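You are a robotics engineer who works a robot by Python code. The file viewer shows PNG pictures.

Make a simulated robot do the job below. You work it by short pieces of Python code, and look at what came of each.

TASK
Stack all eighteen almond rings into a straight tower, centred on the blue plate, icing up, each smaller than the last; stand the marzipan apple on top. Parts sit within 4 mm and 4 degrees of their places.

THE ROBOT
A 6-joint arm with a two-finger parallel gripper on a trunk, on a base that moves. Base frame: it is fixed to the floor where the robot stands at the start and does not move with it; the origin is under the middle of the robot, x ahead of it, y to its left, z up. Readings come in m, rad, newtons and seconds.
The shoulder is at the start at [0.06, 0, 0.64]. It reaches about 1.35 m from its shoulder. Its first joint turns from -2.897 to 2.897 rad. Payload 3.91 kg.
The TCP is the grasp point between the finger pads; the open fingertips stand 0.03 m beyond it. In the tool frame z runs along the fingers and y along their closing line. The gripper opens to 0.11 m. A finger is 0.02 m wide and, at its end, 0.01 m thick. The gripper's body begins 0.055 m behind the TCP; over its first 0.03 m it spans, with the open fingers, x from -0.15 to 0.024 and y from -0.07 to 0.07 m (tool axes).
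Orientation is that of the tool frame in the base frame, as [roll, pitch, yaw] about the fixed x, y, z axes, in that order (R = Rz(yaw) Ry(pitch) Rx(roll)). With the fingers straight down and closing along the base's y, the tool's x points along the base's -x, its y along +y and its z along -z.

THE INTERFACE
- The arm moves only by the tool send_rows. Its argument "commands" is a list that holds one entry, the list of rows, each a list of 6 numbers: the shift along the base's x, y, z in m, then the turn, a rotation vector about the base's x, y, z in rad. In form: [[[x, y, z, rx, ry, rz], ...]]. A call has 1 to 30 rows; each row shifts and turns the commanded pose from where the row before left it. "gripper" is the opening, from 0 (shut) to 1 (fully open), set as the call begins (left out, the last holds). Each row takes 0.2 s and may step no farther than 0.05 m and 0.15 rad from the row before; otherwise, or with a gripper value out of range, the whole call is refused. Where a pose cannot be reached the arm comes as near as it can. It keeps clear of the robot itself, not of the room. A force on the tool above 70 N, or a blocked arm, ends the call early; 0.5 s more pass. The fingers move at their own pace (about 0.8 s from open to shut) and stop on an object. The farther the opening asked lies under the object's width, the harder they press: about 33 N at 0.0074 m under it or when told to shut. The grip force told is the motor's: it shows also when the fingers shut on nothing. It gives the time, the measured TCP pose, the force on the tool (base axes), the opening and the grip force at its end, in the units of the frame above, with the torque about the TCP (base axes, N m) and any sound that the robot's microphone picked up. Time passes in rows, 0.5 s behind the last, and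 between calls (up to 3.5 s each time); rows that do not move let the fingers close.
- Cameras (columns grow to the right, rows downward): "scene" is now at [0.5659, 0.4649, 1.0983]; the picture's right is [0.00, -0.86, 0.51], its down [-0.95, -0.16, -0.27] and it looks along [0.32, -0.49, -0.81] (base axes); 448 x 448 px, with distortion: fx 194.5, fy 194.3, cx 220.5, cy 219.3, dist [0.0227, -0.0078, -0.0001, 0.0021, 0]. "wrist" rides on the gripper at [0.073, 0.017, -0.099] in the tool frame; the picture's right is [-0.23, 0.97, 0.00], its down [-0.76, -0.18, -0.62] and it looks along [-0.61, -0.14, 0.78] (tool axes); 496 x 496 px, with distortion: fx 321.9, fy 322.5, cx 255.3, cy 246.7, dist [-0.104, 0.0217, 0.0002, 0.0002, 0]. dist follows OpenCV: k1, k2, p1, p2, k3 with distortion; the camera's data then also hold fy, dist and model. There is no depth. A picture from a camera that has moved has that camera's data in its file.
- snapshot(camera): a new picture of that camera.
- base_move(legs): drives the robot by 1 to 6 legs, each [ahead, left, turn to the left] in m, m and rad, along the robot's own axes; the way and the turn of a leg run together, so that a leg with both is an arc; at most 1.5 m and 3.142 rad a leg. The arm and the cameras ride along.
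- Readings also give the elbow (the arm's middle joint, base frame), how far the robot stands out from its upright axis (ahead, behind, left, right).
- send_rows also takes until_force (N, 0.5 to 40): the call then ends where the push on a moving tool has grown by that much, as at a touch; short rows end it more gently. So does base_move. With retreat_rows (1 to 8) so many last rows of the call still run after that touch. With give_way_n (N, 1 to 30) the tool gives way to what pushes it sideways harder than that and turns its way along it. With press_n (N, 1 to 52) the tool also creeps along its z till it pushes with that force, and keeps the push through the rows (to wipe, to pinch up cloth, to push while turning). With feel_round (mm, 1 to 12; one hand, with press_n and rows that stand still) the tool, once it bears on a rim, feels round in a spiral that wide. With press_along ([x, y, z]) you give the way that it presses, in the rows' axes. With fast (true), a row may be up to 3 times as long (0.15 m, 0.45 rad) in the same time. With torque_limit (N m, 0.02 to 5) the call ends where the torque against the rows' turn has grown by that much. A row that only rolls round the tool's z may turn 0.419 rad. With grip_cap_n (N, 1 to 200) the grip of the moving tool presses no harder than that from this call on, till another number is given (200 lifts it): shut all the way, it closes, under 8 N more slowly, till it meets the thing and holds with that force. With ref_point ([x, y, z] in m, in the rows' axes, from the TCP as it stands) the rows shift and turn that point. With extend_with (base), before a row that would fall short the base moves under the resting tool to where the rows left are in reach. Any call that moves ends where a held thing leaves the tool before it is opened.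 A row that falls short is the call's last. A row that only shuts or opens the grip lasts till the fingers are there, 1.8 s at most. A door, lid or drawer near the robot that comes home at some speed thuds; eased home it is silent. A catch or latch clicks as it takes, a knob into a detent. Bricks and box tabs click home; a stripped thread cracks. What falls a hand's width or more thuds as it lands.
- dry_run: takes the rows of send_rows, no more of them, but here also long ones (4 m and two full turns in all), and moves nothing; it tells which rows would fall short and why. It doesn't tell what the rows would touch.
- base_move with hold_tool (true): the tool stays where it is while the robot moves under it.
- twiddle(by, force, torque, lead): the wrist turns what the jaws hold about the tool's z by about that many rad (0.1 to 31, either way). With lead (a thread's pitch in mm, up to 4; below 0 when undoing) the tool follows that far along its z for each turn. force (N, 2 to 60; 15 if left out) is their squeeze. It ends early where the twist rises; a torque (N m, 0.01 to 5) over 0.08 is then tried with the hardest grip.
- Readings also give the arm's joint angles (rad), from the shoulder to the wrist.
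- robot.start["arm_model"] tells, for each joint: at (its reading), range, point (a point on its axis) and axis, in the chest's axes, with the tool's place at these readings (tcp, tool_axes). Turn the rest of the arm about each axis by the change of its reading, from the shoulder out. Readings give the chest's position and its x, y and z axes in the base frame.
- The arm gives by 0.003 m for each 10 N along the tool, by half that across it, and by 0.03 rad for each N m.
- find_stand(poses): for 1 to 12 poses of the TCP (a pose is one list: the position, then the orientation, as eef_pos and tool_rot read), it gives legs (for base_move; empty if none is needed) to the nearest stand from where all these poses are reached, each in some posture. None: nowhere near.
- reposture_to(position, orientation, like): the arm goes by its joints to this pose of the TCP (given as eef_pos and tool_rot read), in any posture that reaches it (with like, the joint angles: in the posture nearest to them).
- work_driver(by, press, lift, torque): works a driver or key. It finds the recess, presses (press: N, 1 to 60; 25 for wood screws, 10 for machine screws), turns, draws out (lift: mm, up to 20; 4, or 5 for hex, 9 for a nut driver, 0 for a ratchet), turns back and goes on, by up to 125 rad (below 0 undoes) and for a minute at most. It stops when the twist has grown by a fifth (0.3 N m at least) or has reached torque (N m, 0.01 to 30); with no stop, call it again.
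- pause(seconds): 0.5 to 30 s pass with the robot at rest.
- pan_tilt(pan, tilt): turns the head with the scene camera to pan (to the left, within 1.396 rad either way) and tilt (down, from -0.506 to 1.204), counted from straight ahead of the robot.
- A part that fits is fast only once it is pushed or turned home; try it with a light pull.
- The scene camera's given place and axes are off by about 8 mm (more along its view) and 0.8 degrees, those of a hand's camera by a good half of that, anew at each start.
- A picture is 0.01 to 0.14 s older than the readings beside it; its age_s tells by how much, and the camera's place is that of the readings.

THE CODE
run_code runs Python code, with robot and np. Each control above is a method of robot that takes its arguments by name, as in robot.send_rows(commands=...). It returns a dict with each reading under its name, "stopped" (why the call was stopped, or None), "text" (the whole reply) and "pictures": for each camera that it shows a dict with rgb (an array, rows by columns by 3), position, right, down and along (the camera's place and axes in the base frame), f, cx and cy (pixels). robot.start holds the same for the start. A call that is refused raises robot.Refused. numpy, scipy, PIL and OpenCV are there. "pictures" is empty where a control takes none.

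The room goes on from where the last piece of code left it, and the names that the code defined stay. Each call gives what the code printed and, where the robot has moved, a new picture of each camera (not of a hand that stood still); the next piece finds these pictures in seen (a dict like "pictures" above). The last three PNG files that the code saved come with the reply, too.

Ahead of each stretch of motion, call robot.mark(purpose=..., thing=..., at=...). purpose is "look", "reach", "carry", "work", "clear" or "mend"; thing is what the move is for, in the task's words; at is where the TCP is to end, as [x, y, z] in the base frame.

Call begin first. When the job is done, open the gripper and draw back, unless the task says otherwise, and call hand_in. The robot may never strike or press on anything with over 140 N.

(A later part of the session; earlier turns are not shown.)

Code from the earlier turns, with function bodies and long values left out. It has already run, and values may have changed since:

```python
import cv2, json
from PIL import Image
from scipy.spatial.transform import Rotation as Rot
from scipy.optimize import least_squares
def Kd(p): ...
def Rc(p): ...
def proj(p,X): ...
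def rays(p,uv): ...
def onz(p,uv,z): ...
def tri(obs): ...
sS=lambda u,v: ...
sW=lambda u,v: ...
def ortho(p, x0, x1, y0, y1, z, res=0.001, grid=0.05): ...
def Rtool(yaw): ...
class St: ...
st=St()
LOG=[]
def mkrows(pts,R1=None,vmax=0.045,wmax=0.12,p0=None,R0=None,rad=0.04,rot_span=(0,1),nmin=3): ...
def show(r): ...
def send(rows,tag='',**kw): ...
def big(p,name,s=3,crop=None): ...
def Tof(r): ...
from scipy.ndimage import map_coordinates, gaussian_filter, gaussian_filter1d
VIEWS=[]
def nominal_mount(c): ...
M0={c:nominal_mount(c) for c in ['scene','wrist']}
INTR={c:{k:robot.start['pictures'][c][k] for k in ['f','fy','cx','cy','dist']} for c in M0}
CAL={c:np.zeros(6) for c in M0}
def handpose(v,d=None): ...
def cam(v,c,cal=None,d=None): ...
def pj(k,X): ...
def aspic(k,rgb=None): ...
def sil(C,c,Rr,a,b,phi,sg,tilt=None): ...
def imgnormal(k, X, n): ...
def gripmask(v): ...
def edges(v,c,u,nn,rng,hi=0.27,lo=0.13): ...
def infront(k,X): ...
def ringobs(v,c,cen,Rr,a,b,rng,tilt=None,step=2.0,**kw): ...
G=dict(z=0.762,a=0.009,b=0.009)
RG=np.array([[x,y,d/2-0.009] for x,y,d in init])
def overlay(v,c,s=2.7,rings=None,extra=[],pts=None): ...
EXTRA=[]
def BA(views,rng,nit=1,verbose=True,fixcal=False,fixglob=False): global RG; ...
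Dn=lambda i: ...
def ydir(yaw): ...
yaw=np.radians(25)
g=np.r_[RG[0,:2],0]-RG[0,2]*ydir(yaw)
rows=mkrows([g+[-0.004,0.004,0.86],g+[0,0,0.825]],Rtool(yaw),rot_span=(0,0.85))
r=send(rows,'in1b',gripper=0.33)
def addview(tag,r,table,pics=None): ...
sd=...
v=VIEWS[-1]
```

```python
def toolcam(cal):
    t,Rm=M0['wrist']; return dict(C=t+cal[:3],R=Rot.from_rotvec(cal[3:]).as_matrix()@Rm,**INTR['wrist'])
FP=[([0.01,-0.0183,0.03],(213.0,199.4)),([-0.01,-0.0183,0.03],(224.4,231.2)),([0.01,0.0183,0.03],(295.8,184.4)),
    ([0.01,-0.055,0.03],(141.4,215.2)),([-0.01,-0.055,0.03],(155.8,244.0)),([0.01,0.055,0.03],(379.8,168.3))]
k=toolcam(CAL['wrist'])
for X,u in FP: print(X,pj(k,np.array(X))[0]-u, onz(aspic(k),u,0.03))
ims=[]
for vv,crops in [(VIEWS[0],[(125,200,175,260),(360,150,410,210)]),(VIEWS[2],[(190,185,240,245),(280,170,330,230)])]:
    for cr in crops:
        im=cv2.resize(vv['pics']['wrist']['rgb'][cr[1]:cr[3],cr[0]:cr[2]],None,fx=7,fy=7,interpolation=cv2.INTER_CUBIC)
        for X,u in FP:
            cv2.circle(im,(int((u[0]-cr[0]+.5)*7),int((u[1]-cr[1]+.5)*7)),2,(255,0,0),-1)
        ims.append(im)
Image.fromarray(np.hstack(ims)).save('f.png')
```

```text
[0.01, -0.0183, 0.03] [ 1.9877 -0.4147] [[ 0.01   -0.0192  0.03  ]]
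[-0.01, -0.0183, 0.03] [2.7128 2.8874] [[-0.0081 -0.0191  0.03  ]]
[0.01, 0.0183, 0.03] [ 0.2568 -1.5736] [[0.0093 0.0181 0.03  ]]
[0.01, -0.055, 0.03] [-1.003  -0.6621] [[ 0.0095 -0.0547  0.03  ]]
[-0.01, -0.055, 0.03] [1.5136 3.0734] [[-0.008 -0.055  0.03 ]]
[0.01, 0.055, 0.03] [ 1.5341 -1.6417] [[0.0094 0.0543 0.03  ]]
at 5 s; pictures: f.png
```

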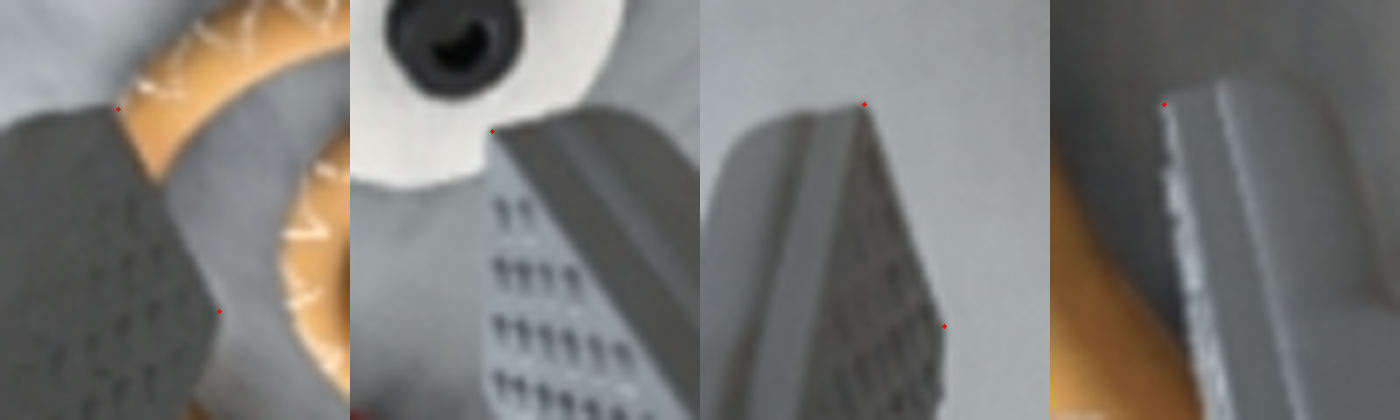

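```python
FPX=np.array([X for X,u in FP]); FPX[:,0]*=0.88; FPX[[0,1,2],1]*=1.015; FPU=np.array([u for X,u in FP])
EXTRA[:]=[lambda cal:((pj(toolcam(cal),FPX)-FPU)/1.2).ravel()]
for rng in [2,2]: sd=BA(VIEWS,rng)
print(CAL,sd[:15]); print(RG[0],RG[11])
PL=dict(c=np.array([0.70,-0.003]),z=0.765,Rw=0.098,Ro=0.115)
def circ(c,z,R,phi): return np.c_[c[0]+R*np.cos(phi),c[1]+R*np.sin(phi),np.full(len(phi),z)]
def whiteobs(v,c,rng):
    k=cam(v,c); phi=np.linspace(0,2*np.pi,240,endpoint=False)
    X=circ(PL['c'],PL['z'],PL['Rw'],phi); u=pj(k,X); t=pj(k,circ(PL['c'],PL['z'],PL['Rw'],phi+1e-3))-u
    nn=np.c_[-t[:,1],t[:,0]]; nn/=np.linalg.norm(nn,axis=1,keepdims=True)+1e-12
    f=v['pics'][c]['rgb'].astype(float); H=f.shape[0]
    sc=np.abs(((pj(k,circ(PL['c'],PL['z'],PL['Rw']+0.001,phi))-u)*nn).sum(1))  # px per mm
    out=[]
    for i in np.where(infront(k,X)&(u.min(1)>8)&(u.max(1)<H-9))[0]:
        w=max(2.5,2.6*sc[i]); ts=np.arange(-rng-w-1,rng+w+1.01,0.25); P=u[i]+ts[:,None]*nn[i]
        red=gaussian_filter1d(map_coordinates(f[...,0],[P[:,1],P[:,0]],order=1,mode='nearest'),max(2,2.4*sc[i])); qq=map_coordinates(v['q'][c],[P[:,1],P[:,0]],order=1,mode='nearest')
        m=int(w*4); s=red[m:-m]-0.5*(red[:-2*m]+red[2*m:]); j=s.argmax()
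        if j==0 or j==len(s)-1: continue
        if min(red[j+m]-red[j],red[j+m]-red[j+2*m])<14 or qq[j]>-0.07 or qq[j+2*m]>-0.07: continue
        tt=ts[j+m]+0.25*0.5*(s[j-1]-s[j+1])/(s[j-1]-2*s[j]+s[j+1]); E=u[i]+tt*nn[i]
        if c=='wrist' and gripmask(v)[int(np.clip(E[1],0,H-1)),int(np.clip(E[0],0,H-1))]: continue
        out.append(np.r_[phi[i],E,nn[i]])
    return np.array(out).reshape(-1,5)
def fitplate(views,rng,fixz=False):
    ob=[(cam(v,c),whiteobs(v,c,rng)) for v in views for c in v['pics']]
    ob=[(k,o) for k,o in ob if len(o)>4]
    x0=np.r_[PL['c'],PL['z'],PL['Rw']]
    def f(x): return np.r_[np.concatenate([((pj(k,circ(x[:2],x[2],x[3],o[:,0]))-o[:,1:3])*o[:,3:5]).sum(1) for k,o in ob]),(x[2:]-x0[2:])*(1e5 if fixz else 0)]
    s=least_squares(f,x0,loss='cauchy',f_scale=max(.5,rng/4),x_scale=1e-3)
    return s.x,[len(o) for k,o in ob],np.median(np.abs(s.fun))
for rng in [8,4,2]:
    x,n,m=fitplate(VIEWS,rng); PL.update(c=x[:2],z=x[2],Rw=x[3]); print(x,n,m)
phi=np.linspace(0,2*np.pi,120)
pts=np.r_[circ(PL['c'],PL['z'],PL['Rw'],phi),circ(PL['c'],PL['z'],PL['Ro'],phi)]
Image.fromarray(overlay(VIEWS[1],'scene',5,[],pts=pts)[1250:2200,1350:2000]).save('a.png')
big(VIEWS[2]['pics']['scene'],'b.png',8,(350,380,448,448))
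```

```text
rng 2 n 5700 mad px 0.295 {'z': 0.7632, 'a': 0.0077, 'b': 0.0075}
rng 2 n 5695 mad px 0.292 {'z': 0.7632, 'a': 0.0077, 'b': 0.0075}
{'scene': array([ 0.0035,  0.008 , -0.0053, -0.0042, -0.0036, -0.0146]), 'wrist': array([ 0.0035, -0.0005,  0.0013,  0.0029, -0.0014, -0.0069])} [0.0006 0.0005 0.0007 0.0014 0.0014 0.0025 0.0005 0.0004 0.0007 0.0013 0.0014 0.0024 0.0009 0.     0.0001]
[0.6203 0.3703 0.0805] [0.61   0.3787 0.0393]
[0.6991 0.0018 0.7738 0.094 ] [195, 39, 181] 0.08376213300628721
[0.6991 0.0021 0.7741 0.0942] [193, 38, 175] 0.07807015772490757
[0.6991 0.0022 0.7741 0.0942] [196, 38, 176] 0.07636368083941997
at 5 s; pictures: a.png, b.png
```

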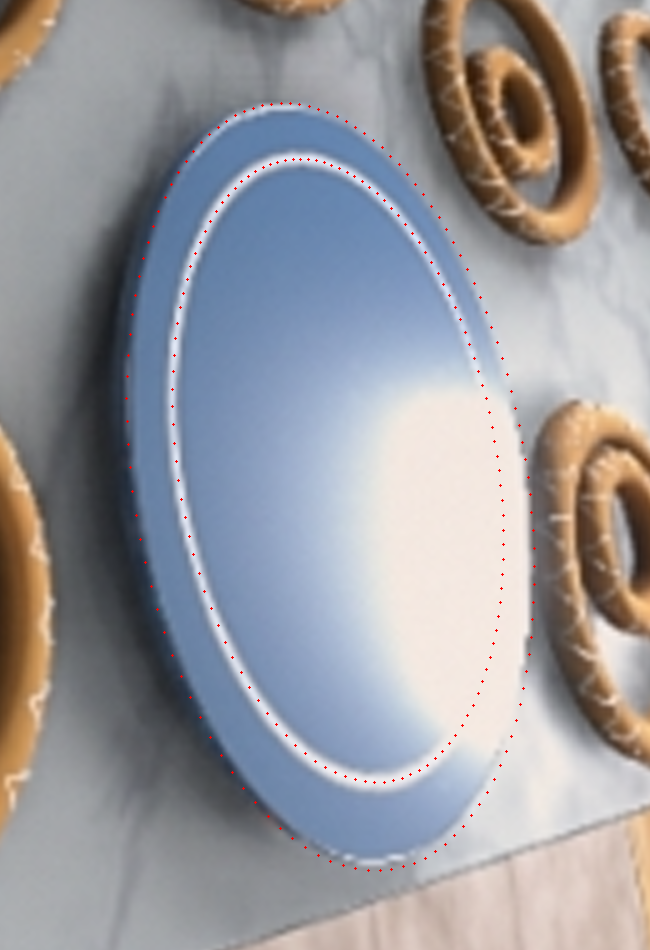

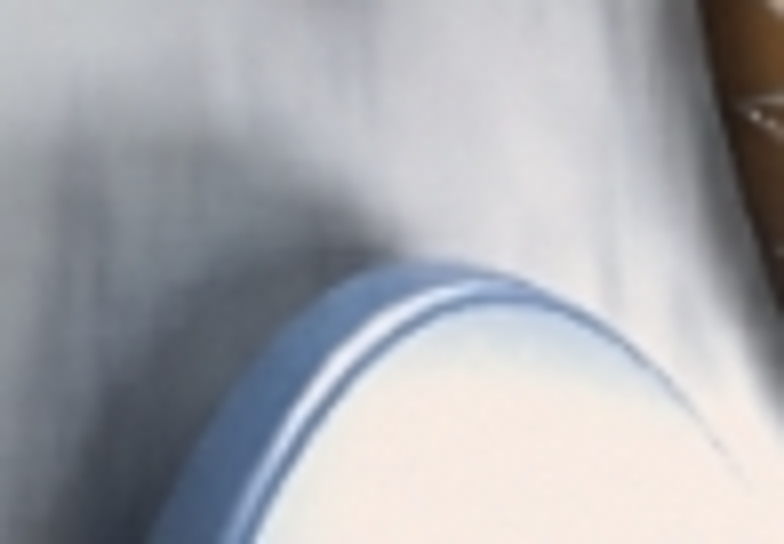

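```python
ZT=G['z']-0.0075; ZG=ZT+0.0028+0.03
g=np.r_[RG[0,:2],ZG]-RG[0,2]*ydir(yaw)
rows=mkrows([g],vmax=0.006)
rows[:,:2]=0; rows[:3,:2]=(g-st.p)[:2]/3
r=send(rows,'down1',until_force=5)
if not r['stopped']:
    r=send([[0]*6],'close1',gripper=0.0,grip_cap_n=20)
    v=addview('grip1',r,range(1,18))
    big(v['pics']['wrist'],'w.png',2.7)
```

```text
{'time': 7.8, 'eef_pos': [0.6537, 0.2954, 0.791], 'tool_rot': [3.141, 0.001, -2.703], 'force': [0.4, 0.2, 1.2], 'wrist_torque': [0.03, 0.02, 0.02], 'gripper_width': 0.0366, 'finger_force': 0.0, 'stopped': None}
  cmd-meas [ 0.6  1.9 -2.5] [-0.001   0.0007 -0.0023]
{'time': 8.9, 'eef_pos': [0.6538, 0.2953, 0.791], 'tool_rot': [-3.141, -0.002, -2.703], 'force': [0.3, 0.4, 1.3], 'wrist_torque': [-0.05, -0.04, -0.04], 'gripper_width': 0.0155, 'finger_force': 19.6, 'stopped': None}
  | mean force: [-0.07, -0.26, 1.52]
  cmd-meas [ 0.5  2.  -2.5] [ 0.0014 -0.0016 -0.0023]
at 9 s; pictures: scene, wrist, w.png
```

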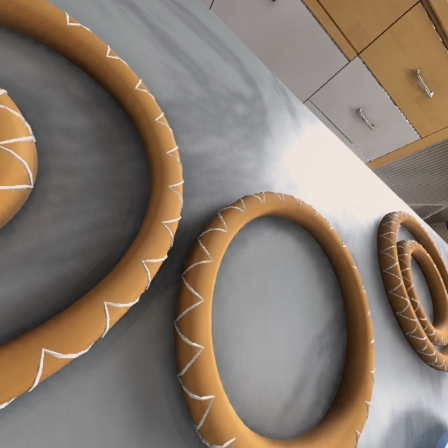

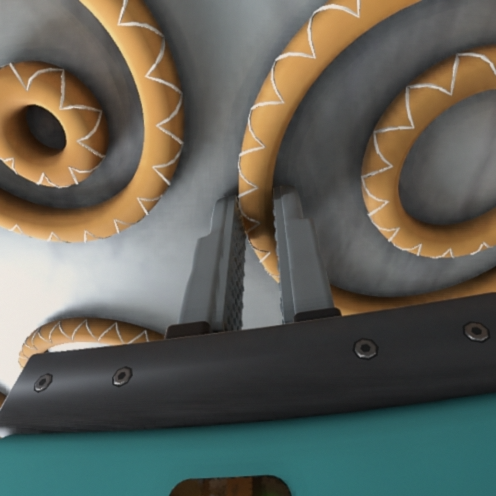

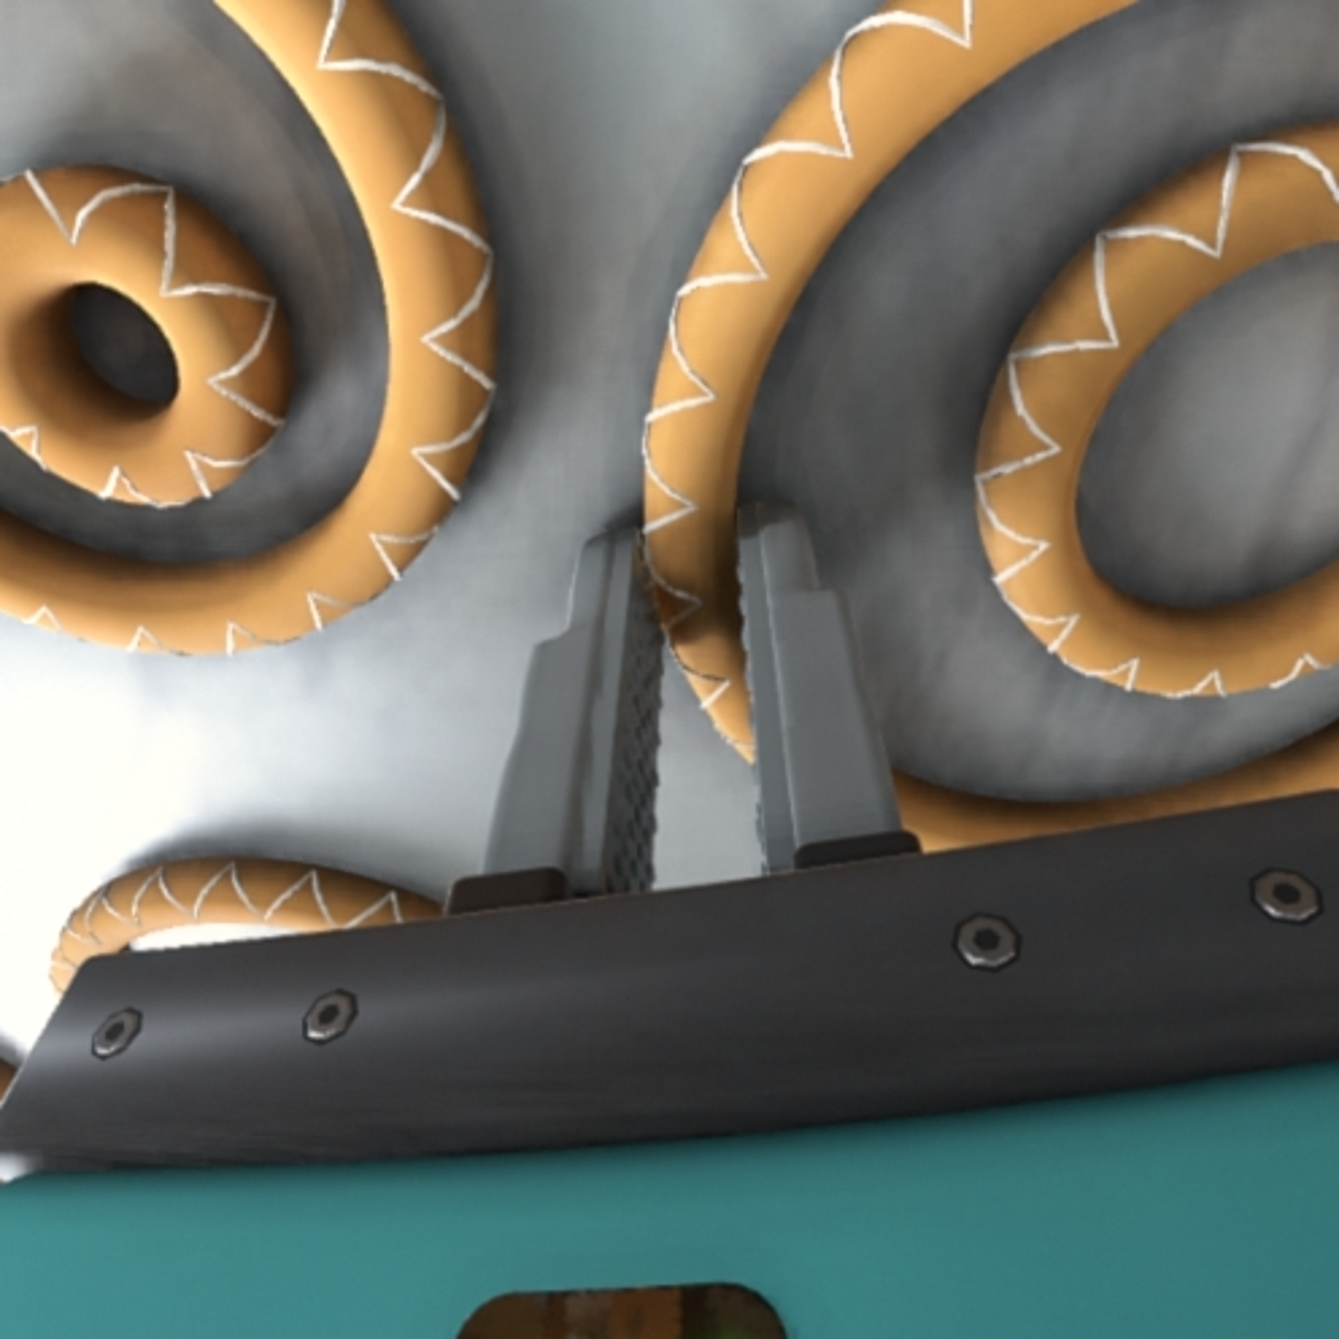

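```python
print(LOG[-2][1]['text']);print(LOG[-1][1]['text'])
for rng in [4,2,2]: sd=BA(VIEWS,rng)
print(CAL); print([v['d'] for v in VIEWS])
def fitring(v,cen,Rr,cams=('wrist',),rngs=(10,6,3,2,2),tilt=(0,0),sz=0.01,stilt=0.1,sR=1e-5,step=2.0,**kw):
    x=np.r_[cen,tilt,Rr]; x0=x.copy(); sg=np.array([.02,.02,sz,stilt,stilt,sR])
    for rng in rngs:
        ob=[(cam(v,c),ringobs(v,c,x[:3],x[5],G['a'],G['b'],rng,x[3:5],step=step,**kw)) for c in cams]
        def f(x): return np.concatenate([((pj(k,sil(k['C'],x[:3],x[5],G['a'],G['b'],o['phi'],o['sg'],x[3:5])[0])-o['E'])*o['n']).sum(1) for k,o in ob])
        for it in range(4):
            r0=f(x); J=np.array([(f(x+1e-6*np.eye(6)[j])-r0)/1e-6 for j in range(6)]).T.reshape(-1,6); w=1/(1+(r0/max(.5,rng/4))**2)
            H=J.T@(J*w[:,None])+np.diag(1/sg**2); x=x-np.linalg.solve(H,J.T@(w*r0)+(x-x0)/sg**2)
    return x,np.sqrt(np.diag(np.linalg.inv(H))),len(r0),(np.median(np.abs(r0)) if len(r0) else -1)
v=VIEWS[-1]
x,sd,n,m=fitring(v,np.r_[RG[0,:2],G['z']],RG[0,2]); print(x,sd,n,m)
p,R=handpose(v); print('ring in tool',R.T@(x[:3]-p),p)
for v in VIEWS:
    p,R=Tof(v['r'])
    print(v['tag'],[(np.round(1000*(v['pics'][c]['position']-p-R@M0[c][0]),1),np.round(1000*Rot.from_matrix(Rc(v['pics'][c])@(R@M0[c][1]).T).as_rotvec(),1)) for c in ['scene','wrist']],np.round(v['d']*1000,1))
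```

```text
time: 7.8
eef_pos: [0.6537, 0.2954, 0.791]
tool_rot: [3.141, 0.001, -2.703]
force: [0.4, 0.2, 1.2]
wrist_torque: [0.03, 0.02, 0.02]
gripper_width: 0.0366
finger_force: 0.0
joint angles: [-0.463, 0.183, 0.0, 1.876, -0.002, 1.077, 0.028]
elbow: [0.1972, 0.0668, 1.2119]
joints allow a turn about the tool's z of: [2.967, -2.967]
robot x, y, heading: [0.002, 0.0001, -0.002]
stands out: [0.817, 0.305, 0.374, 0.305]
chest position: [0.0618, 0.0004, 0.639]
chest axes: [[1.0, 0.0, -0.0035], [0.0, 1.0, -0.0013], [0.0035, 0.0013, 1.0]]
head pan, tilt: [-0.539, -0.323]
time: 8.9
eef_pos: [0.6538, 0.2953, 0.791]
tool_rot: [-3.141, -0.002, -2.703]
force: [0.3, 0.4, 1.3]
mean force: [-0.07, -0.26, 1.52]
wrist_torque: [-0.05, -0.04, -0.04]
gripper_width: 0.0155
finger_force: 19.6
joint angles: [-0.463, 0.185, 0.0, 1.874, -0.002, 1.08, 0.026]
elbow: [0.1989, 0.0708, 1.2138]
joints allow a turn about the tool's z of: [2.967, -2.967]
robot x, y, heading: [0.002, 0.0001, -0.002]
stands out: [0.818, 0.305, 0.374, 0.305]
chest position: [0.0618, 0.0003, 0.639]
chest axes: [[1.0, -0.0001, -0.0034], [0.0001, 1.0, -0.0012], [0.0034, 0.0012, 1.0]]
head pan, tilt: [-0.539, -0.323]
rng 4 n 7028 mad px 0.352 {'z': 0.7636, 'a': 0.0077, 'b': 0.0075}
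rng 2 n 6964 mad px 0.317 {'z': 0.7636, 'a': 0.0077, 'b': 0.0076}
rng 2 n 6930 mad px 0.304 {'z': 0.7635, 'a': 0.0077, 'b': 0.0076}
{'scene': array([ 0.0033,  0.0081, -0.0052, -0.0035, -0.0032, -0.0148]), 'wrist': array([ 0.0035, -0.0005,  0.0014,  0.0038, -0.0014, -0.0077])}
[array([-0.    ,  0.    ,  0.0001,  0.0001,  0.0003,  0.002 ]), array([ 0.0003,  0.0003, -0.0003,  0.001 , -0.0011,  0.001 ]), array([ 0.0004, -0.0005,  0.0007, -0.0003, -0.0007, -0.0021]), array([-0.0006,  0.0002, -0.0005, -0.0006,  0.0009,  0.0001])]
[ 0.6237  0.3702  0.762   0.0141 -0.0125  0.0805] [0.0003 0.0001 0.0006 0.0049 0.0063 0.    ] 110 0.1989483518683936
ring in tool [-0.0051  0.0801  0.0285] [0.6532 0.2955 0.7905]
start [(array([-0.2, -0.3, -0.2]), array([-0.7,  0.3,  0.6])), (array([ 0.1, -0.2,  0.2]), array([-2.2, -0. ,  0.8]))] [-0.   0.   0.1  0.1  0.3  2. ]
in1a [(array([0.1, 0.3, 0.2]), array([ 0.8, -0.1, -0.6])), (array([-0.1,  0.2, -0.2]), array([ 2.2,  0.6, -0.8]))] [ 0.3  0.3 -0.3  1.  -1.1  1. ]
in1b [(array([ 0.2, -0.9,  1.1]), array([ 0.3, -0.6, -2.5])), (array([1.3, 0.1, 0.7]), array([ 1. , -1.1, -0.7]))] [ 0.4 -0.5  0.7 -0.3 -0.7 -2.1]
grip1 [(array([-0.9,  0.2, -0.3]), array([-1.1,  0.3, -0.9])), (array([ 0.3, -0.3, -0.4]), array([-1.8, -1.2, -1.1]))] [-0.6  0.2 -0.5 -0.6  0.9  0.1]
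at 9 s; pictures: none, as the robot has not moved
```

```python
def prior_d(v):
    p,R=Tof(v['r']); dR=[np.zeros(3)];dp=[np.zeros(3)]
    for c in v['pics']: dR.append(Rot.from_matrix(Rc(v['pics'][c])@(R@M0[c][1]).T).as_rotvec())
    w=np.mean(dR,0)
    for c in v['pics']: dp.append(v['pics'][c]['position']-p-Rot.from_rotvec(w).apply(R@M0[c][0]))
    return np.r_[np.mean(dp,0),w]
robot.mark(purpose='carry',thing='largest almond ring',at=[0.735,-0.07,0.81])
rows=mkrows([st.p+[0,0,0.03],st.p+[0.004,-0.025,0.062]],vmax=0.025,rad=0.02)
r=send(rows,'lift1')
v=addview('lift1',r,range(1,18)); v['d']=prior_d(v)
p,R=handpose(v)
x,sd,n,m=fitring(v,p+R@np.array([-0.005,0.08,0.028]),RG[0,2],rngs=(14,10,6,3,2,2)); print(x,sd,n,m); print('ring in tool',R.T@(x[:3]-p))
Image.fromarray(overlay(v,'wrist',2.5,[],[(x[:3],x[5],x[3:5],'')])).save('w.png')
```

```text
{'time': 10.3, 'eef_pos': [0.6573, 0.2704, 0.8513], 'tool_rot': [-3.139, -0.004, -2.703], 'force': [0.0, -0.2, -1.0], 'wrist_torque': [-0.06, -0.03, 0.01], 'gripper_width': 0.0154, 'finger_force': 19.5, 'stopped': None}
  cmd-meas [ 1.   1.9 -0.8] [ 0.004  -0.0025 -0.0023]
[0.627  0.3449 0.8263 0.0061 0.0171 0.0805] [0.0003 0.0003 0.001  0.0067 0.0106 0.    ] 75 0.1100649337811883
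ring in tool [-0.0038  0.0795  0.0254]
at 10 s; pictures: scene, wrist, w.png
```

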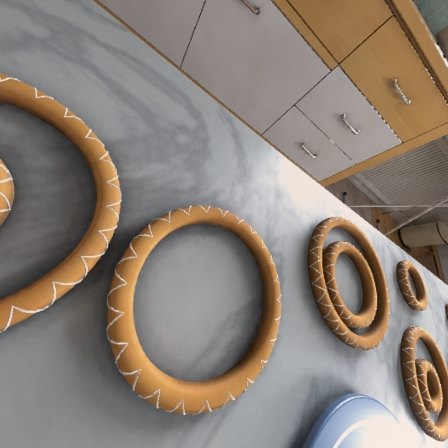

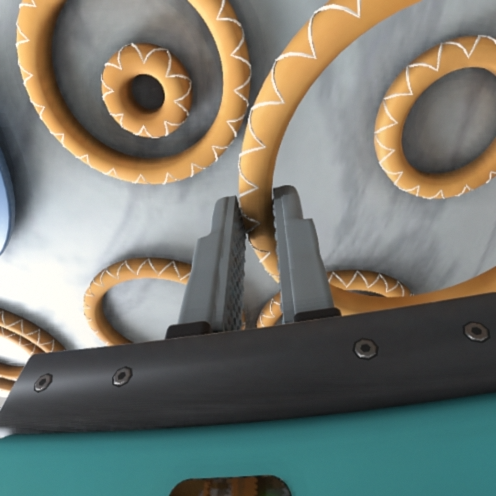

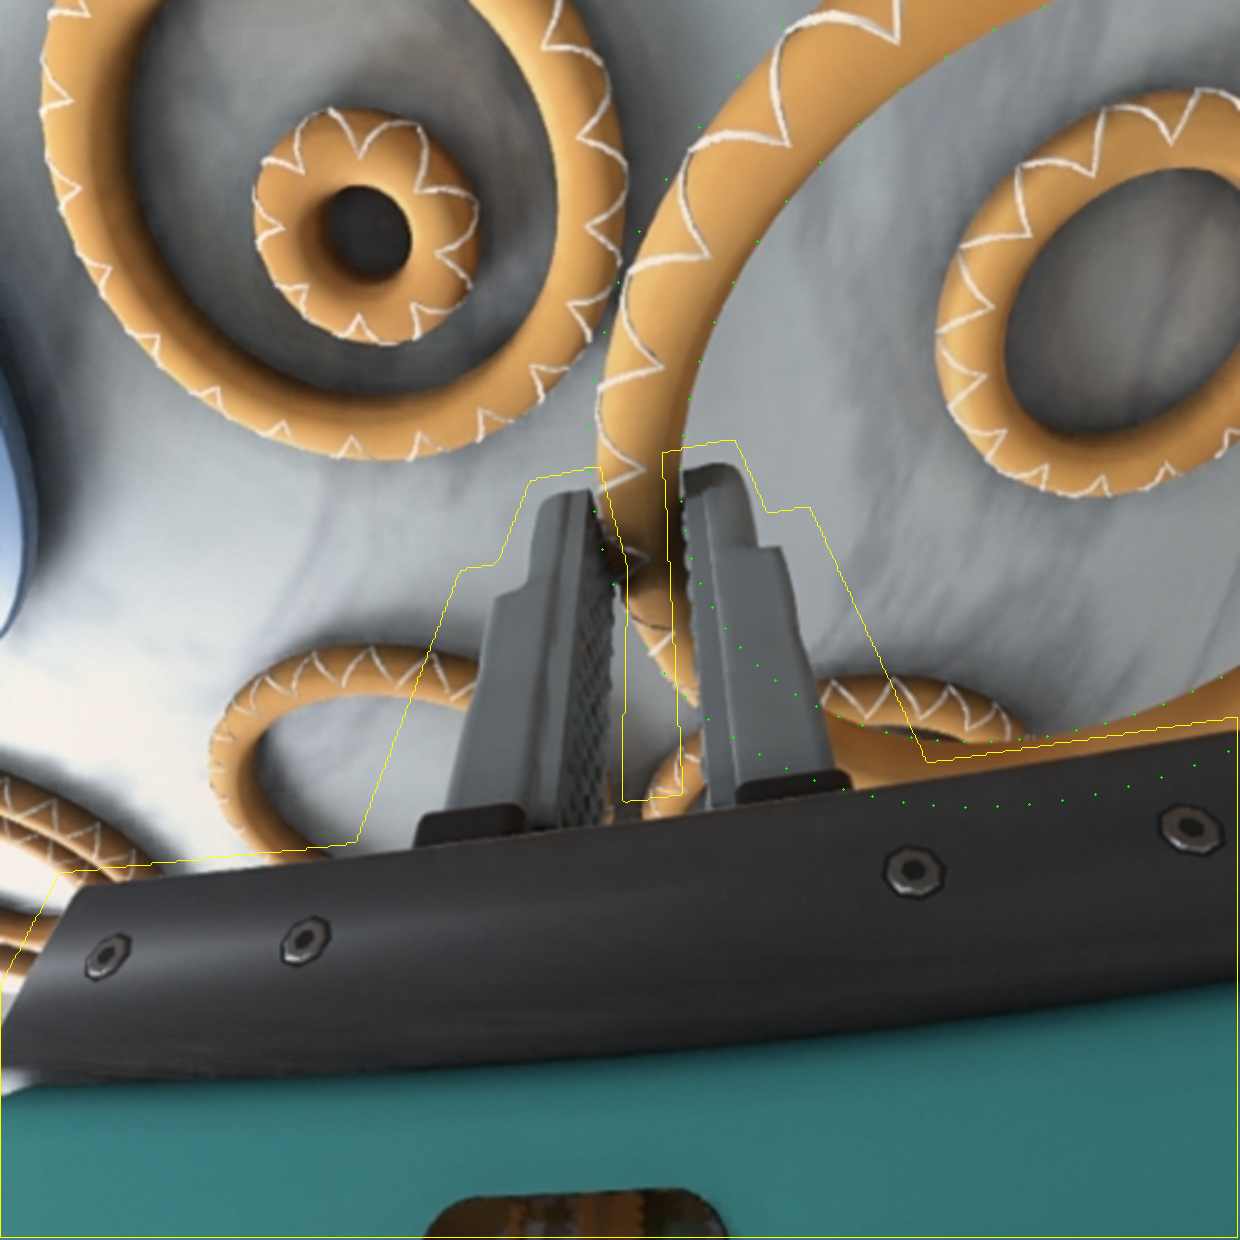

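```python
BIAS={'scene':0.,'wrist':0.}
_edges=edges
def ringobs(v,c,cen,Rr,a,b,rng,tilt=None,step=2.0,raw=False,**kw):
    k=cam(v,c); dist=np.linalg.norm(cen-k['C']); n=int(np.clip(2*np.pi*Rr/dist*k['f']/step,24,400))
    phi=np.tile(np.linspace(0,2*np.pi,n,endpoint=False),2); sg=np.r_[np.ones(n),-np.ones(n)]
    X,N=sil(k['C'],cen,Rr,a,b,phi,sg,tilt); u,nn=imgnormal(k,X,N)
    E,ok=edges(v,c,u,nn,rng,**kw); ok&=infront(k,X)
    E=E-BIAS[c]*nn
    sc=((pj(k,X+1e-3*N)-u)*nn).sum(1)
    e=np.c_[np.cos(phi),np.sin(phi),0*phi]; th=np.arctan2(N[:,2],(N*e).sum(1))
    return dict(phi=phi[ok],sg=sg[ok],E=E[ok],n=nn[ok],res=((E-u)*nn).sum(1)[ok],sc=sc[ok],th=th[ok])
import matplotlib; matplotlib.use('Agg')
```

```text
Traceback (most recent call last):
  File "code16", line 13, in <module>
    import matplotlib; matplotlib.use('Agg')
    ^^^^^^^^^^^^^^^^^
ModuleNotFoundError: No module named 'matplotlib'
at 10 s; pictures: none, as the robot has not moved
```

```python
def resid_table():
  for c in ['scene','wrist']:
    A=[]
    for v in VIEWS:
        for i in v['table']:
            o=ringobs(v,c,np.r_[RG[i,:2],G['z']],RG[i,2],G['a'],G['b'],3)
            A.append(np.c_[np.degrees(o['th'])%360,o['sc'],o['res']])
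    A=np.concatenate(A); print(c)
    for s0,s1 in [(0,.6),(.6,1),(1,1.6),(1.6,2.4),(2.4,9)]:
        B=A[(A[:,1]>s0)&(A[:,1]<=s1)]
        print((s0,s1),' '.join((f'{t}:{np.median(B[m,2]):+.2f}' if (m:=(np.abs((B[:,0]-t+180)%360-180)<10)).sum()>8 else '') for t in range(0,360,20)))
resid_table()
```

```text
scene
(0, 0.6) 0:-0.32 20:-0.27 40:-0.40 60:-0.66 80:-0.68 100:-0.60 120:-0.71 140:+0.19 160:+0.44 180:+0.29 200:+0.07 220:-0.19 240:-0.28 260:-0.03  300:-0.15 320:-0.01 340:+0.01
(0.6, 1) 0:-0.35 20:-0.65 40:-0.05 60:-0.31 80:-0.99  120:+0.05 140:+0.40 160:+0.36 180:+0.17 200:+0.06 220:-0.17 240:-0.33 260:-1.00 280:-0.38 300:+0.02 320:+0.19 340:+0.19
(1, 1.6) 0:-0.57 20:-0.05 40:+0.54 60:+0.11 80:-1.23 100:-1.00 120:-0.52  160:+0.04 180:-0.08 200:-0.06 220:-0.05 240:-0.09 260:-0.39  300:-0.13  
(1.6, 2.4) 0:-1.14 20:-0.50 40:+0.93 60:+0.13     160:+0.27 180:-0.18 200:+0.20 220:+0.09 240:-0.05     340:+0.41
(2.4, 9) 0:-0.80 20:-1.12  60:+0.46     160:-0.37 180:-0.61 200:+0.57 220:+0.52      340:+0.66
wrist
(0, 0.6)        140:+0.10   200:+0.16 220:-0.32     320:-0.25 340:+0.11
(0.6, 1) 0:-0.64 20:-0.15 40:-0.24 60:-1.50   120:-1.00 140:+0.28 160:+0.29 180:+0.22 200:+0.12 220:-0.13 240:-0.46   300:-0.66 320:+0.15 340:+0.33
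(1, 1.6) 0:-0.63 20:-0.32 40:+0.65     140:+0.16 160:+0.11 180:-0.10 200:-0.05 220:-0.02 240:-0.59   300:-0.34 320:+0.19 340:+0.19
(1.6, 2.4) 0:-1.25 20:-0.06 40:+0.64 60:+0.44     160:+0.38 180:-0.33 200:-0.17 220:+0.08      340:+0.16
(2.4, 9) 0:-0.89 20:+0.73      140:+0.59 160:+0.17 180:-0.34 200:-0.23 220:-0.14      340:+0.34
at 10 s; pictures: none, as the robot has not moved
```

```python
def inhand(v,i,cen,tilt=(0,0),sz=0.0004,stilt=0.003,rngs=(8,5,3,2)):
    x,sd,n,m=fitring(v,cen,RG[i,2],tilt=tilt,sz=sz,stilt=stilt,rngs=rngs,step=1.0)
    p,R=handpose(v); h=R.T@(x[:3]-p)
    print(' ring',i+1,'world',x[:5],'tool mm',np.round(h*1000,1),'sd',np.round(sd[:3]*1000,2),'n',n,'mad',round(m,2))
    return x,h
vg=VIEWS[-2]; x,h=inhand(vg,0,np.r_[0.6237,0.3702,G['z']])
v=VIEWS[-1]; p,R=handpose(v); x2,h2=inhand(v,0,p+R@h)
tgt=np.r_[PL['c'],PL['z']+0.0075+0.02]-st.R.apply(h)
print(tgt)
rows=mkrows([tgt+[-0.005,0.04,0.025],tgt],rad=0.05)
robot.mark(purpose='carry',thing='largest almond ring',at=(tgt-[0,0,0.02]).tolist())
r=send(rows,'carry1')
v=addview('carry1',r,range(1,18)); v['d']=prior_d(v)
p,R=handpose(v); x3,h3=inhand(v,0,p+R@h)
print(fitplate([v],4,fixz=True))
Image.fromarray(overlay(v,'wrist',2.5,None,[(x3[:3],x3[5],x3[3:5],'')],pts=circ(PL['c'],PL['z'],PL['Rw'],phi))).save('w.png')
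Image.fromarray(overlay(v,'scene',2.7)).save('s.png')
```

```text
ring 1 world [ 0.623   0.3697  0.7638  0.0026 -0.0009] tool mm [-4.3 80.  26.7] sd [0.15 0.09 0.25] n 153 mad 0.17
 ring 1 world [0.6274 0.345  0.8253 0.0011 0.0003] tool mm [-4.2 79.4 26.4] sd [0.15 0.11 0.26] n 110 mad 0.2
[ 0.729  -0.0721  0.8283]
{'time': 13.5, 'eef_pos': [0.7291, -0.0741, 0.8279], 'tool_rot': [-3.141, -0.002, -2.703], 'force': [0.8, 0.4, -0.9], 'wrist_torque': [-0.03, -0.06, 0.0], 'gripper_width': 0.0154, 'finger_force': 19.8, 'stopped': None}
  cmd-meas [-0.1  2.   0.4] [ 0.0014 -0.0016 -0.0023]
 ring 1 world [ 0.6994 -0.0004  0.8027  0.0013  0.0001] tool mm [-4.8 79.2 26.5] sd [0.32 0.11 0.31] n 78 mad 0.11
(array([0.7025, 0.0006, 0.7741, 0.0942]), [61], np.float64(0.111187526827635))
at 14 s; pictures: scene, wrist, w.png, s.png
```

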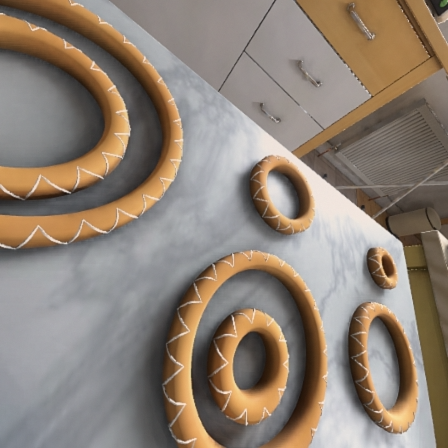

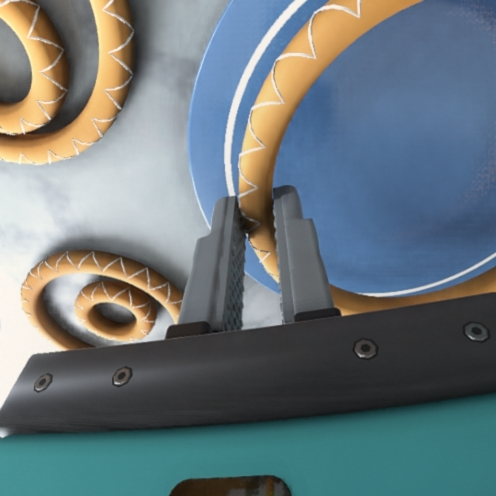

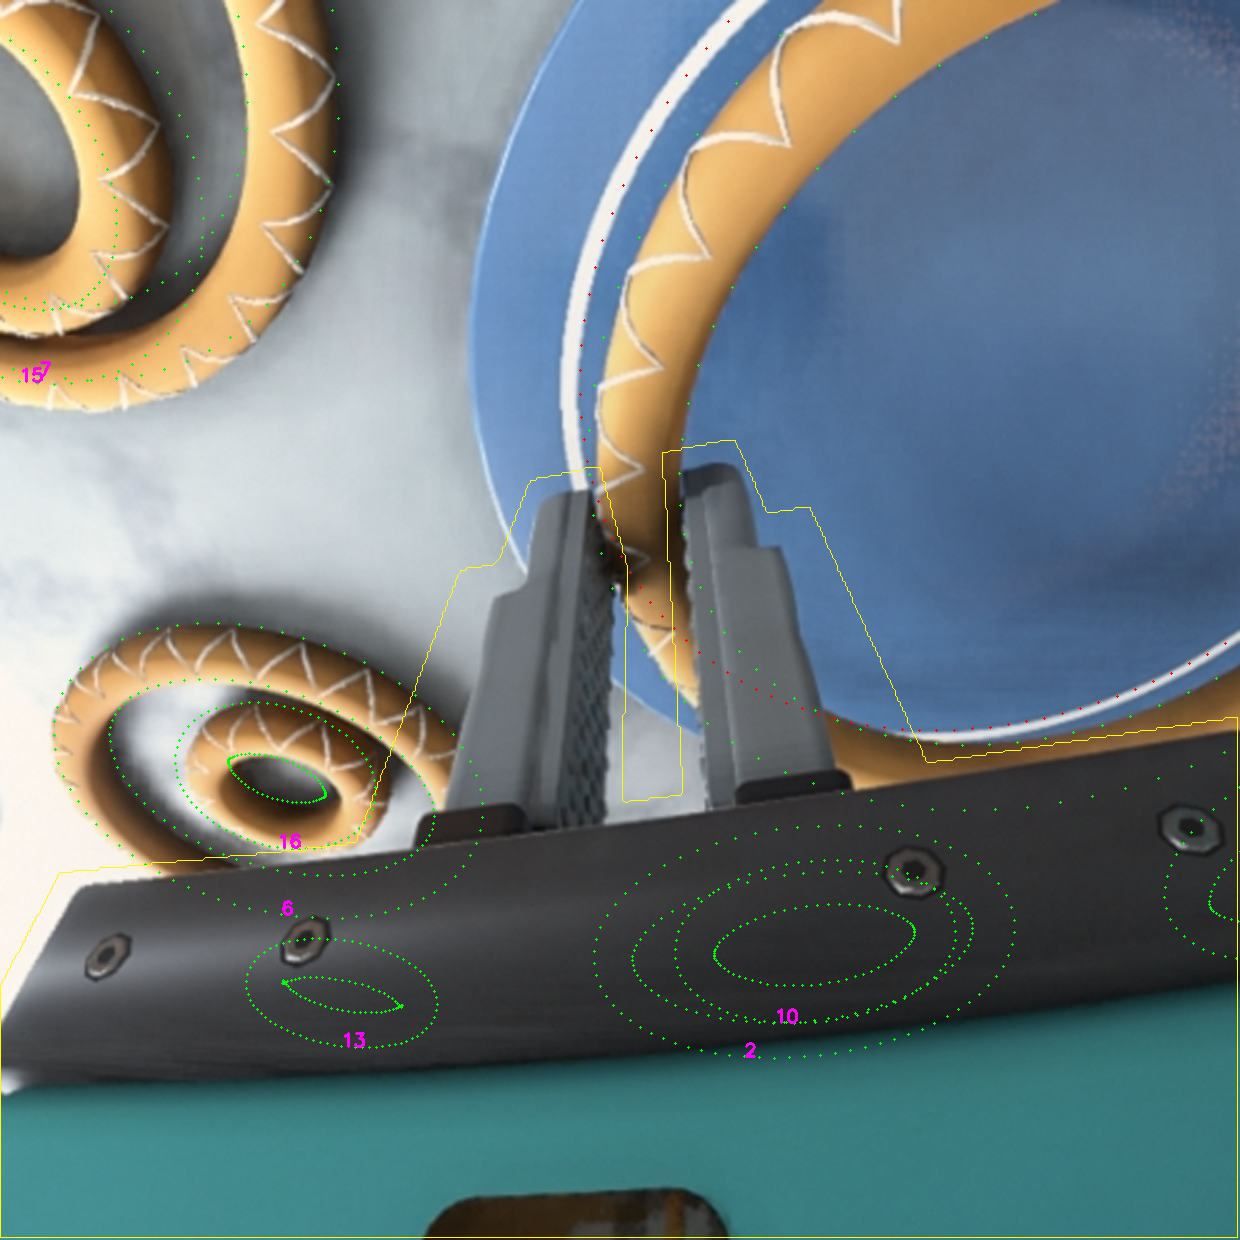

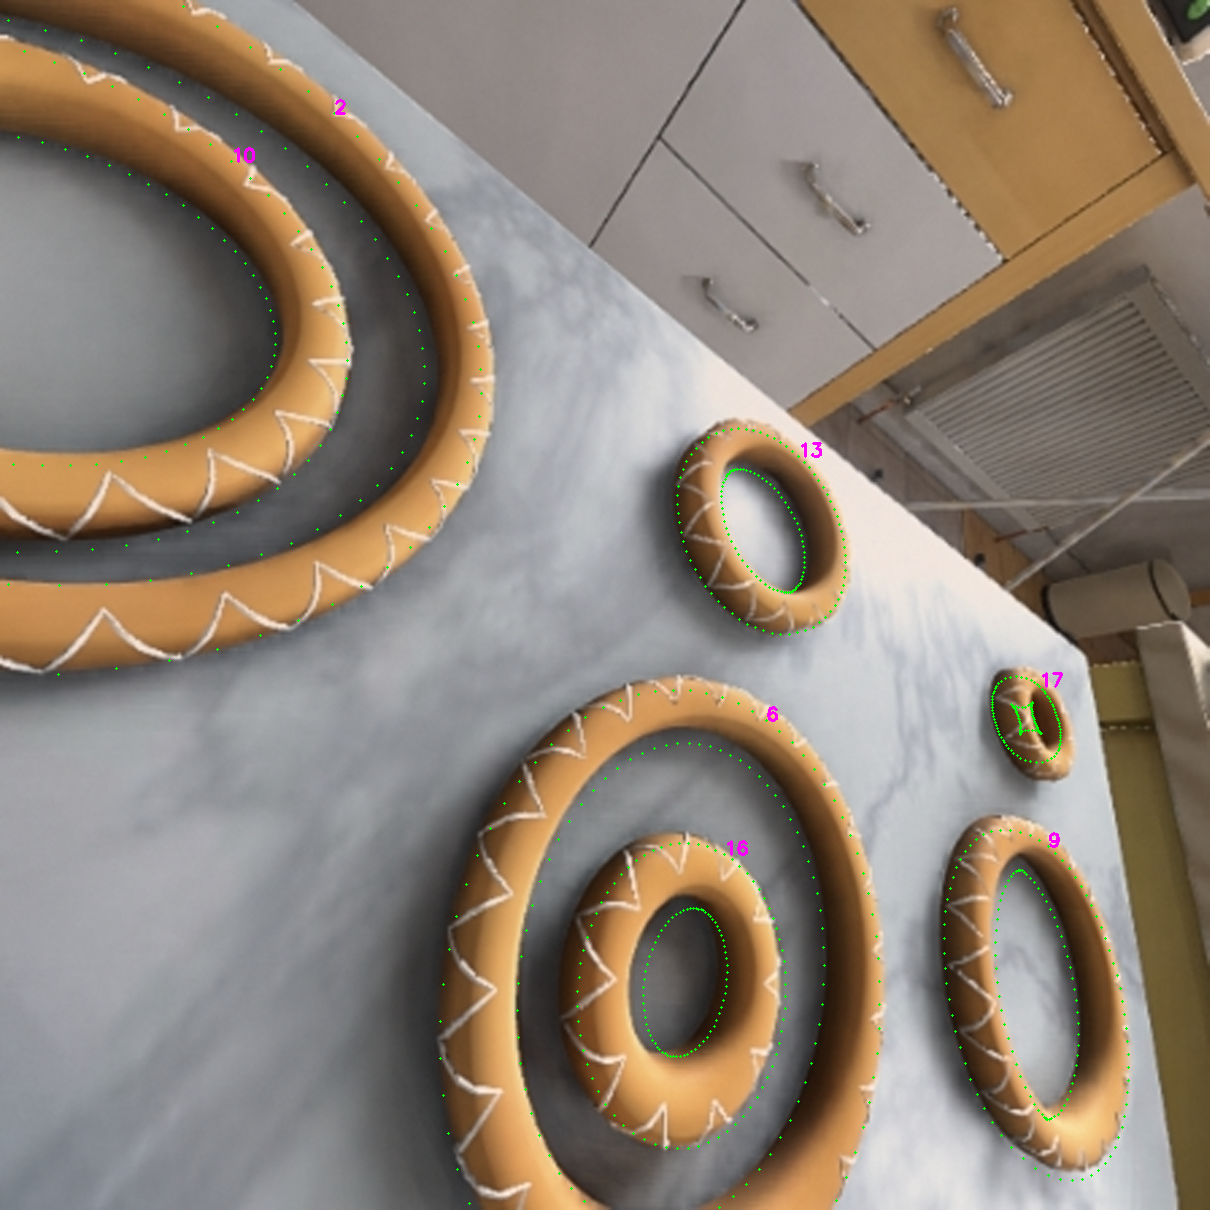

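```python
for v in VIEWS: v['d0']=prior_d(v)
_addview=addview
def addview(tag,r,table,pics=None):
    v=_addview(tag,r,table,pics); v['d0']=prior_d(v); v['d']=v['d0'].copy(); v['plate']=True; return v
for v in VIEWS: v['plate']=True
def BA(views,rng,verbose=True,fixcal=False,sR=0.002,minsc=0.33):
    global RG
    obs=[]
    for vi,v in enumerate(views):
        for c in v['pics']:
            k=cam(v,c)
            for i in v['table']:
                cen=np.r_[RG[i,:2],G['z']]; dist=np.linalg.norm(cen-k['C'])
                if k['f']/dist/1000<minsc or (cen-k['C'])@k['R'][:,2]<-0.05: continue
                o=ringobs(v,c,cen,RG[i,2],G['a'],G['b'],max(1.5,min(rng,0.010/dist*k['f'])))
                if len(o['E'])>5: obs.append((vi,c,i,o))
            if v['plate']:
                o=whiteobs(v,c,min(rng,5))
                if len(o)>5: obs.append((vi,c,-1,dict(phi=o[:,0],E=o[:,1:3],n=o[:,3:5])))
    x0=np.r_[CAL['scene'],CAL['wrist'],G['z'],G['a'],G['b'],RG.ravel(),PL['c'],PL['z'],PL['Rw'],np.concatenate([v['d'] for v in views])]
    o_r=15;o_p=69;o_v=73
    def blk(x,ob):
        vi,c,i,o=ob
        k=cam(views[vi],c,x[0:6] if c=='scene' else x[6:12],x[o_v+6*vi:o_v+6*vi+6])
        if i<0: X=circ(x[o_p:o_p+2],x[o_p+2],x[o_p+3],o['phi'])
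        else:
            g=x[o_r+3*i:o_r+3*i+3]; X,_=sil(k['C'],np.r_[g[:2],x[12]],g[2],x[13],x[14],o['phi'],o['sg'])
        return ((pj(k,X)-o['E'])*o['n']).sum(1)
    sig=np.r_[[.006]*3,[.012]*3,[.004]*3,[.008]*3,.05,.003,.003,[.01,.01,sR]*18,[.01]*4,([.0004]*3+[.001]*3)*len(views)]
    mu=np.r_[np.zeros(12),x0[12:o_v],np.concatenate([v['d0'] for v in views])]
    mu[o_r+2:o_p:3]=[Dn(i)/2-0.0076 for i in range(18)]
    if fixcal: sig[:15]=1e-6; mu[:15]=x0[:15]; sig[o_p:o_v]=1e-6
    x=x0.copy()
    for it in range(2):
        H=np.diag(1/sig**2); g=(x-mu)/sig**2; rs=[]
        for ob in obs:
            vi,c,i,o=ob; idx=np.r_[np.arange(6)+(0 if c=='scene' else 6),(np.r_[12,13,14,o_r+3*i+np.arange(3)] if i>=0 else o_p+np.arange(4)),o_v+6*vi+np.arange(6)]
            r0=blk(x,ob); J=np.zeros((len(r0),len(idx)))
            for j,ix in enumerate(idx):
                xx=x.copy(); xx[ix]+=1e-6; J[:,j]=(blk(xx,ob)-r0)/1e-6
            s=max(0.6,rng/4); w=1/(1+(r0/s)**2)/(2.0**2 if i>=0 else 1.0)
            H[np.ix_(idx,idx)]+=J.T@(J*w[:,None]); g[idx]+=J.T@(w*r0); rs.append(r0)
        for hook in EXTRA:
            r0=hook(x[6:12]); J=np.array([(hook(x[6:12]+1e-6*np.eye(6)[j])-r0)/1e-6 for j in range(6)]).T
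            H[6:12,6:12]+=J.T@J; g[6:12]+=J.T@r0
        x=x-np.linalg.solve(H,g)
    CAL['scene']=x[:6].copy();CAL['wrist']=x[6:12].copy();G.update(z=x[12],a=x[13],b=x[14]);RG=x[o_r:o_p].reshape(18,3).copy()
    PL.update(c=x[o_p:o_p+2].copy(),z=x[o_p+2],Rw=x[o_p+3])
    for vi,v in enumerate(views): v['d']=x[o_v+6*vi:o_v+6*vi+6].copy()
    sd=np.sqrt(np.diag(np.linalg.inv(H))); rs=np.concatenate(rs)
    if verbose: print('rng',rng,'n',len(rs),'mad px',np.round(np.median(np.abs(rs)),3),{k:round(float(u),4) for k,u in G.items()},x[o_p:o_v])
    return sd
RG[10]=[0.733,-0.388,Dn(10)/2-G['a']];RG[14]=[0.696,-0.215,Dn(14)/2-G['a']];RG[15]=[0.871,-0.163,Dn(15)/2-G['a']];RG[16]=[1.034,-0.338,Dn(16)/2-G['a']]
for rng in [12,8,5,3,2,2]: sd=BA(VIEWS,rng)
def report(sd):
    print(CAL,sd[:15],sd[69:73]); print(np.round(1000*np.array([v['d']-v['d0'] for v in VIEWS]),1))
    print(np.c_[np.arange(1,19),RG[:,:2],2000*(RG[:,2]+G['a']),1000*sd[15:69].reshape(18,3)])
report(sd)
v=VIEWS[-1];p,R=handpose(v)
x,h=inhand(VIEWS[3],0,np.r_[0.623,0.370,G['z']]); x3,h3=inhand(v,0,p+R@h)
Image.fromarray(overlay(v,'wrist',5,None,[(x3[:3],x3[5],x3[3:5],'')],pts=circ(PL['c'],PL['z'],PL['Rw'],phi))[:1650,850:]).save('w.png')
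Image.fromarray(overlay(v,'scene',2.7)).save('s.png')
```

```text
rng 12 n 10284 mad px 0.357 {'z': 0.7632, 'a': 0.0076, 'b': 0.0077} [0.7017 0.0008 0.774  0.0946]
rng 8 n 10286 mad px 0.337 {'z': 0.7631, 'a': 0.0076, 'b': 0.0076} [0.7018 0.0008 0.7739 0.0946]
rng 5 n 10279 mad px 0.322 {'z': 0.7631, 'a': 0.0076, 'b': 0.0077} [0.7017 0.0008 0.7739 0.0946]
rng 3 n 10229 mad px 0.304 {'z': 0.7631, 'a': 0.0077, 'b': 0.0077} [0.7017 0.0008 0.7739 0.0946]
rng 2 n 10119 mad px 0.284 {'z': 0.7631, 'a': 0.0077, 'b': 0.0077} [0.7017 0.0008 0.7739 0.0946]
rng 2 n 10086 mad px 0.281 {'z': 0.7631, 'a': 0.0077, 'b': 0.0076} [0.7017 0.0008 0.7739 0.0946]
{'scene': array([ 0.0027,  0.0088, -0.0049, -0.0026, -0.0019, -0.0202]), 'wrist': array([ 0.0034, -0.0008,  0.0013,  0.0037, -0.0003, -0.0119])} [0.0005 0.0004 0.0007 0.0007 0.001  0.0011 0.0004 0.0003 0.0007 0.0008 0.0011 0.0012 0.0007 0.     0.0001] [0.0006 0.0004 0.0007 0.0001]
[[-0.2  0.1  0.   0.3  0.2  0.1]
 [ 0.3 -0.1 -0.  -0.1 -0.6  0.6]
 [ 0.1 -0.4  0.2 -0.5 -0.3 -0.9]
 [-0.2  0.2 -0.3  0.4  0.7  0.5]
 [ 0.1  0.1 -0.1 -0.  -0.3  0.1]
 [-0.2  0.   0.2 -0.1  0.2  0.1]]
[[  1.       0.6208   0.3701 176.7418   0.4857   0.3159   0.1199]
 [  2.       0.9389   0.0365 168.905    0.6324   0.5136   0.1561]
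 [  3.       0.7351  -0.3767 161.1824  10.      10.       2.    ]
 [  4.       0.8081   0.382  154.1463   0.5447   0.3985   0.1314]
 [  5.       0.8279   0.2228 146.6961   0.5346   0.394    0.0943]
 [  6.       0.8783  -0.1642 139.1792   0.6884   0.5812   0.1492]
 [  7.       0.6816  -0.2095 132.7854   0.8979   1.1082   1.0122]
 [  8.       0.6268   0.1966 124.0938   0.4921   0.3434   0.1016]
 [  9.       0.924   -0.334  116.4163   0.9354   1.0724   0.3581]
 [ 10.       0.9295   0.0398 108.9849   0.6388   0.5488   0.1955]
 [ 11.       0.733   -0.388  100.9424  10.      10.       2.    ]
 [ 12.       0.6104   0.3785  94.217    0.4749   0.3207   0.075 ]
 [ 13.       1.0174  -0.1448  86.6111   0.8559   0.7646   0.3008]
 [ 14.       0.7974   0.3954  77.6718   0.5914   0.4524   0.2161]
 [ 15.       0.6953  -0.211   71.9887   0.7643   0.8849   0.6048]
 [ 16.       0.8689  -0.1581  64.3637   0.6872   0.5896   0.1564]
 [ 17.       1.0367  -0.3358  54.5805   1.829    1.9422   0.9441]
 [ 18.       0.6331   0.2035  49.1172   0.4909   0.3462   0.0673]]
 ring 1 world [ 0.6231  0.3697  0.7633  0.003  -0.0016] tool mm [-4.1 80.1 27. ] sd [0.15 0.09 0.25] n 162 mad 0.19
 ring 1 world [ 0.699  -0.0003  0.8025  0.0008 -0.    ] tool mm [-4.6 79.3 26.9] sd [0.33 0.1  0.31] n 78 mad 0.11
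at 14 s; pictures: w.png, s.png
```

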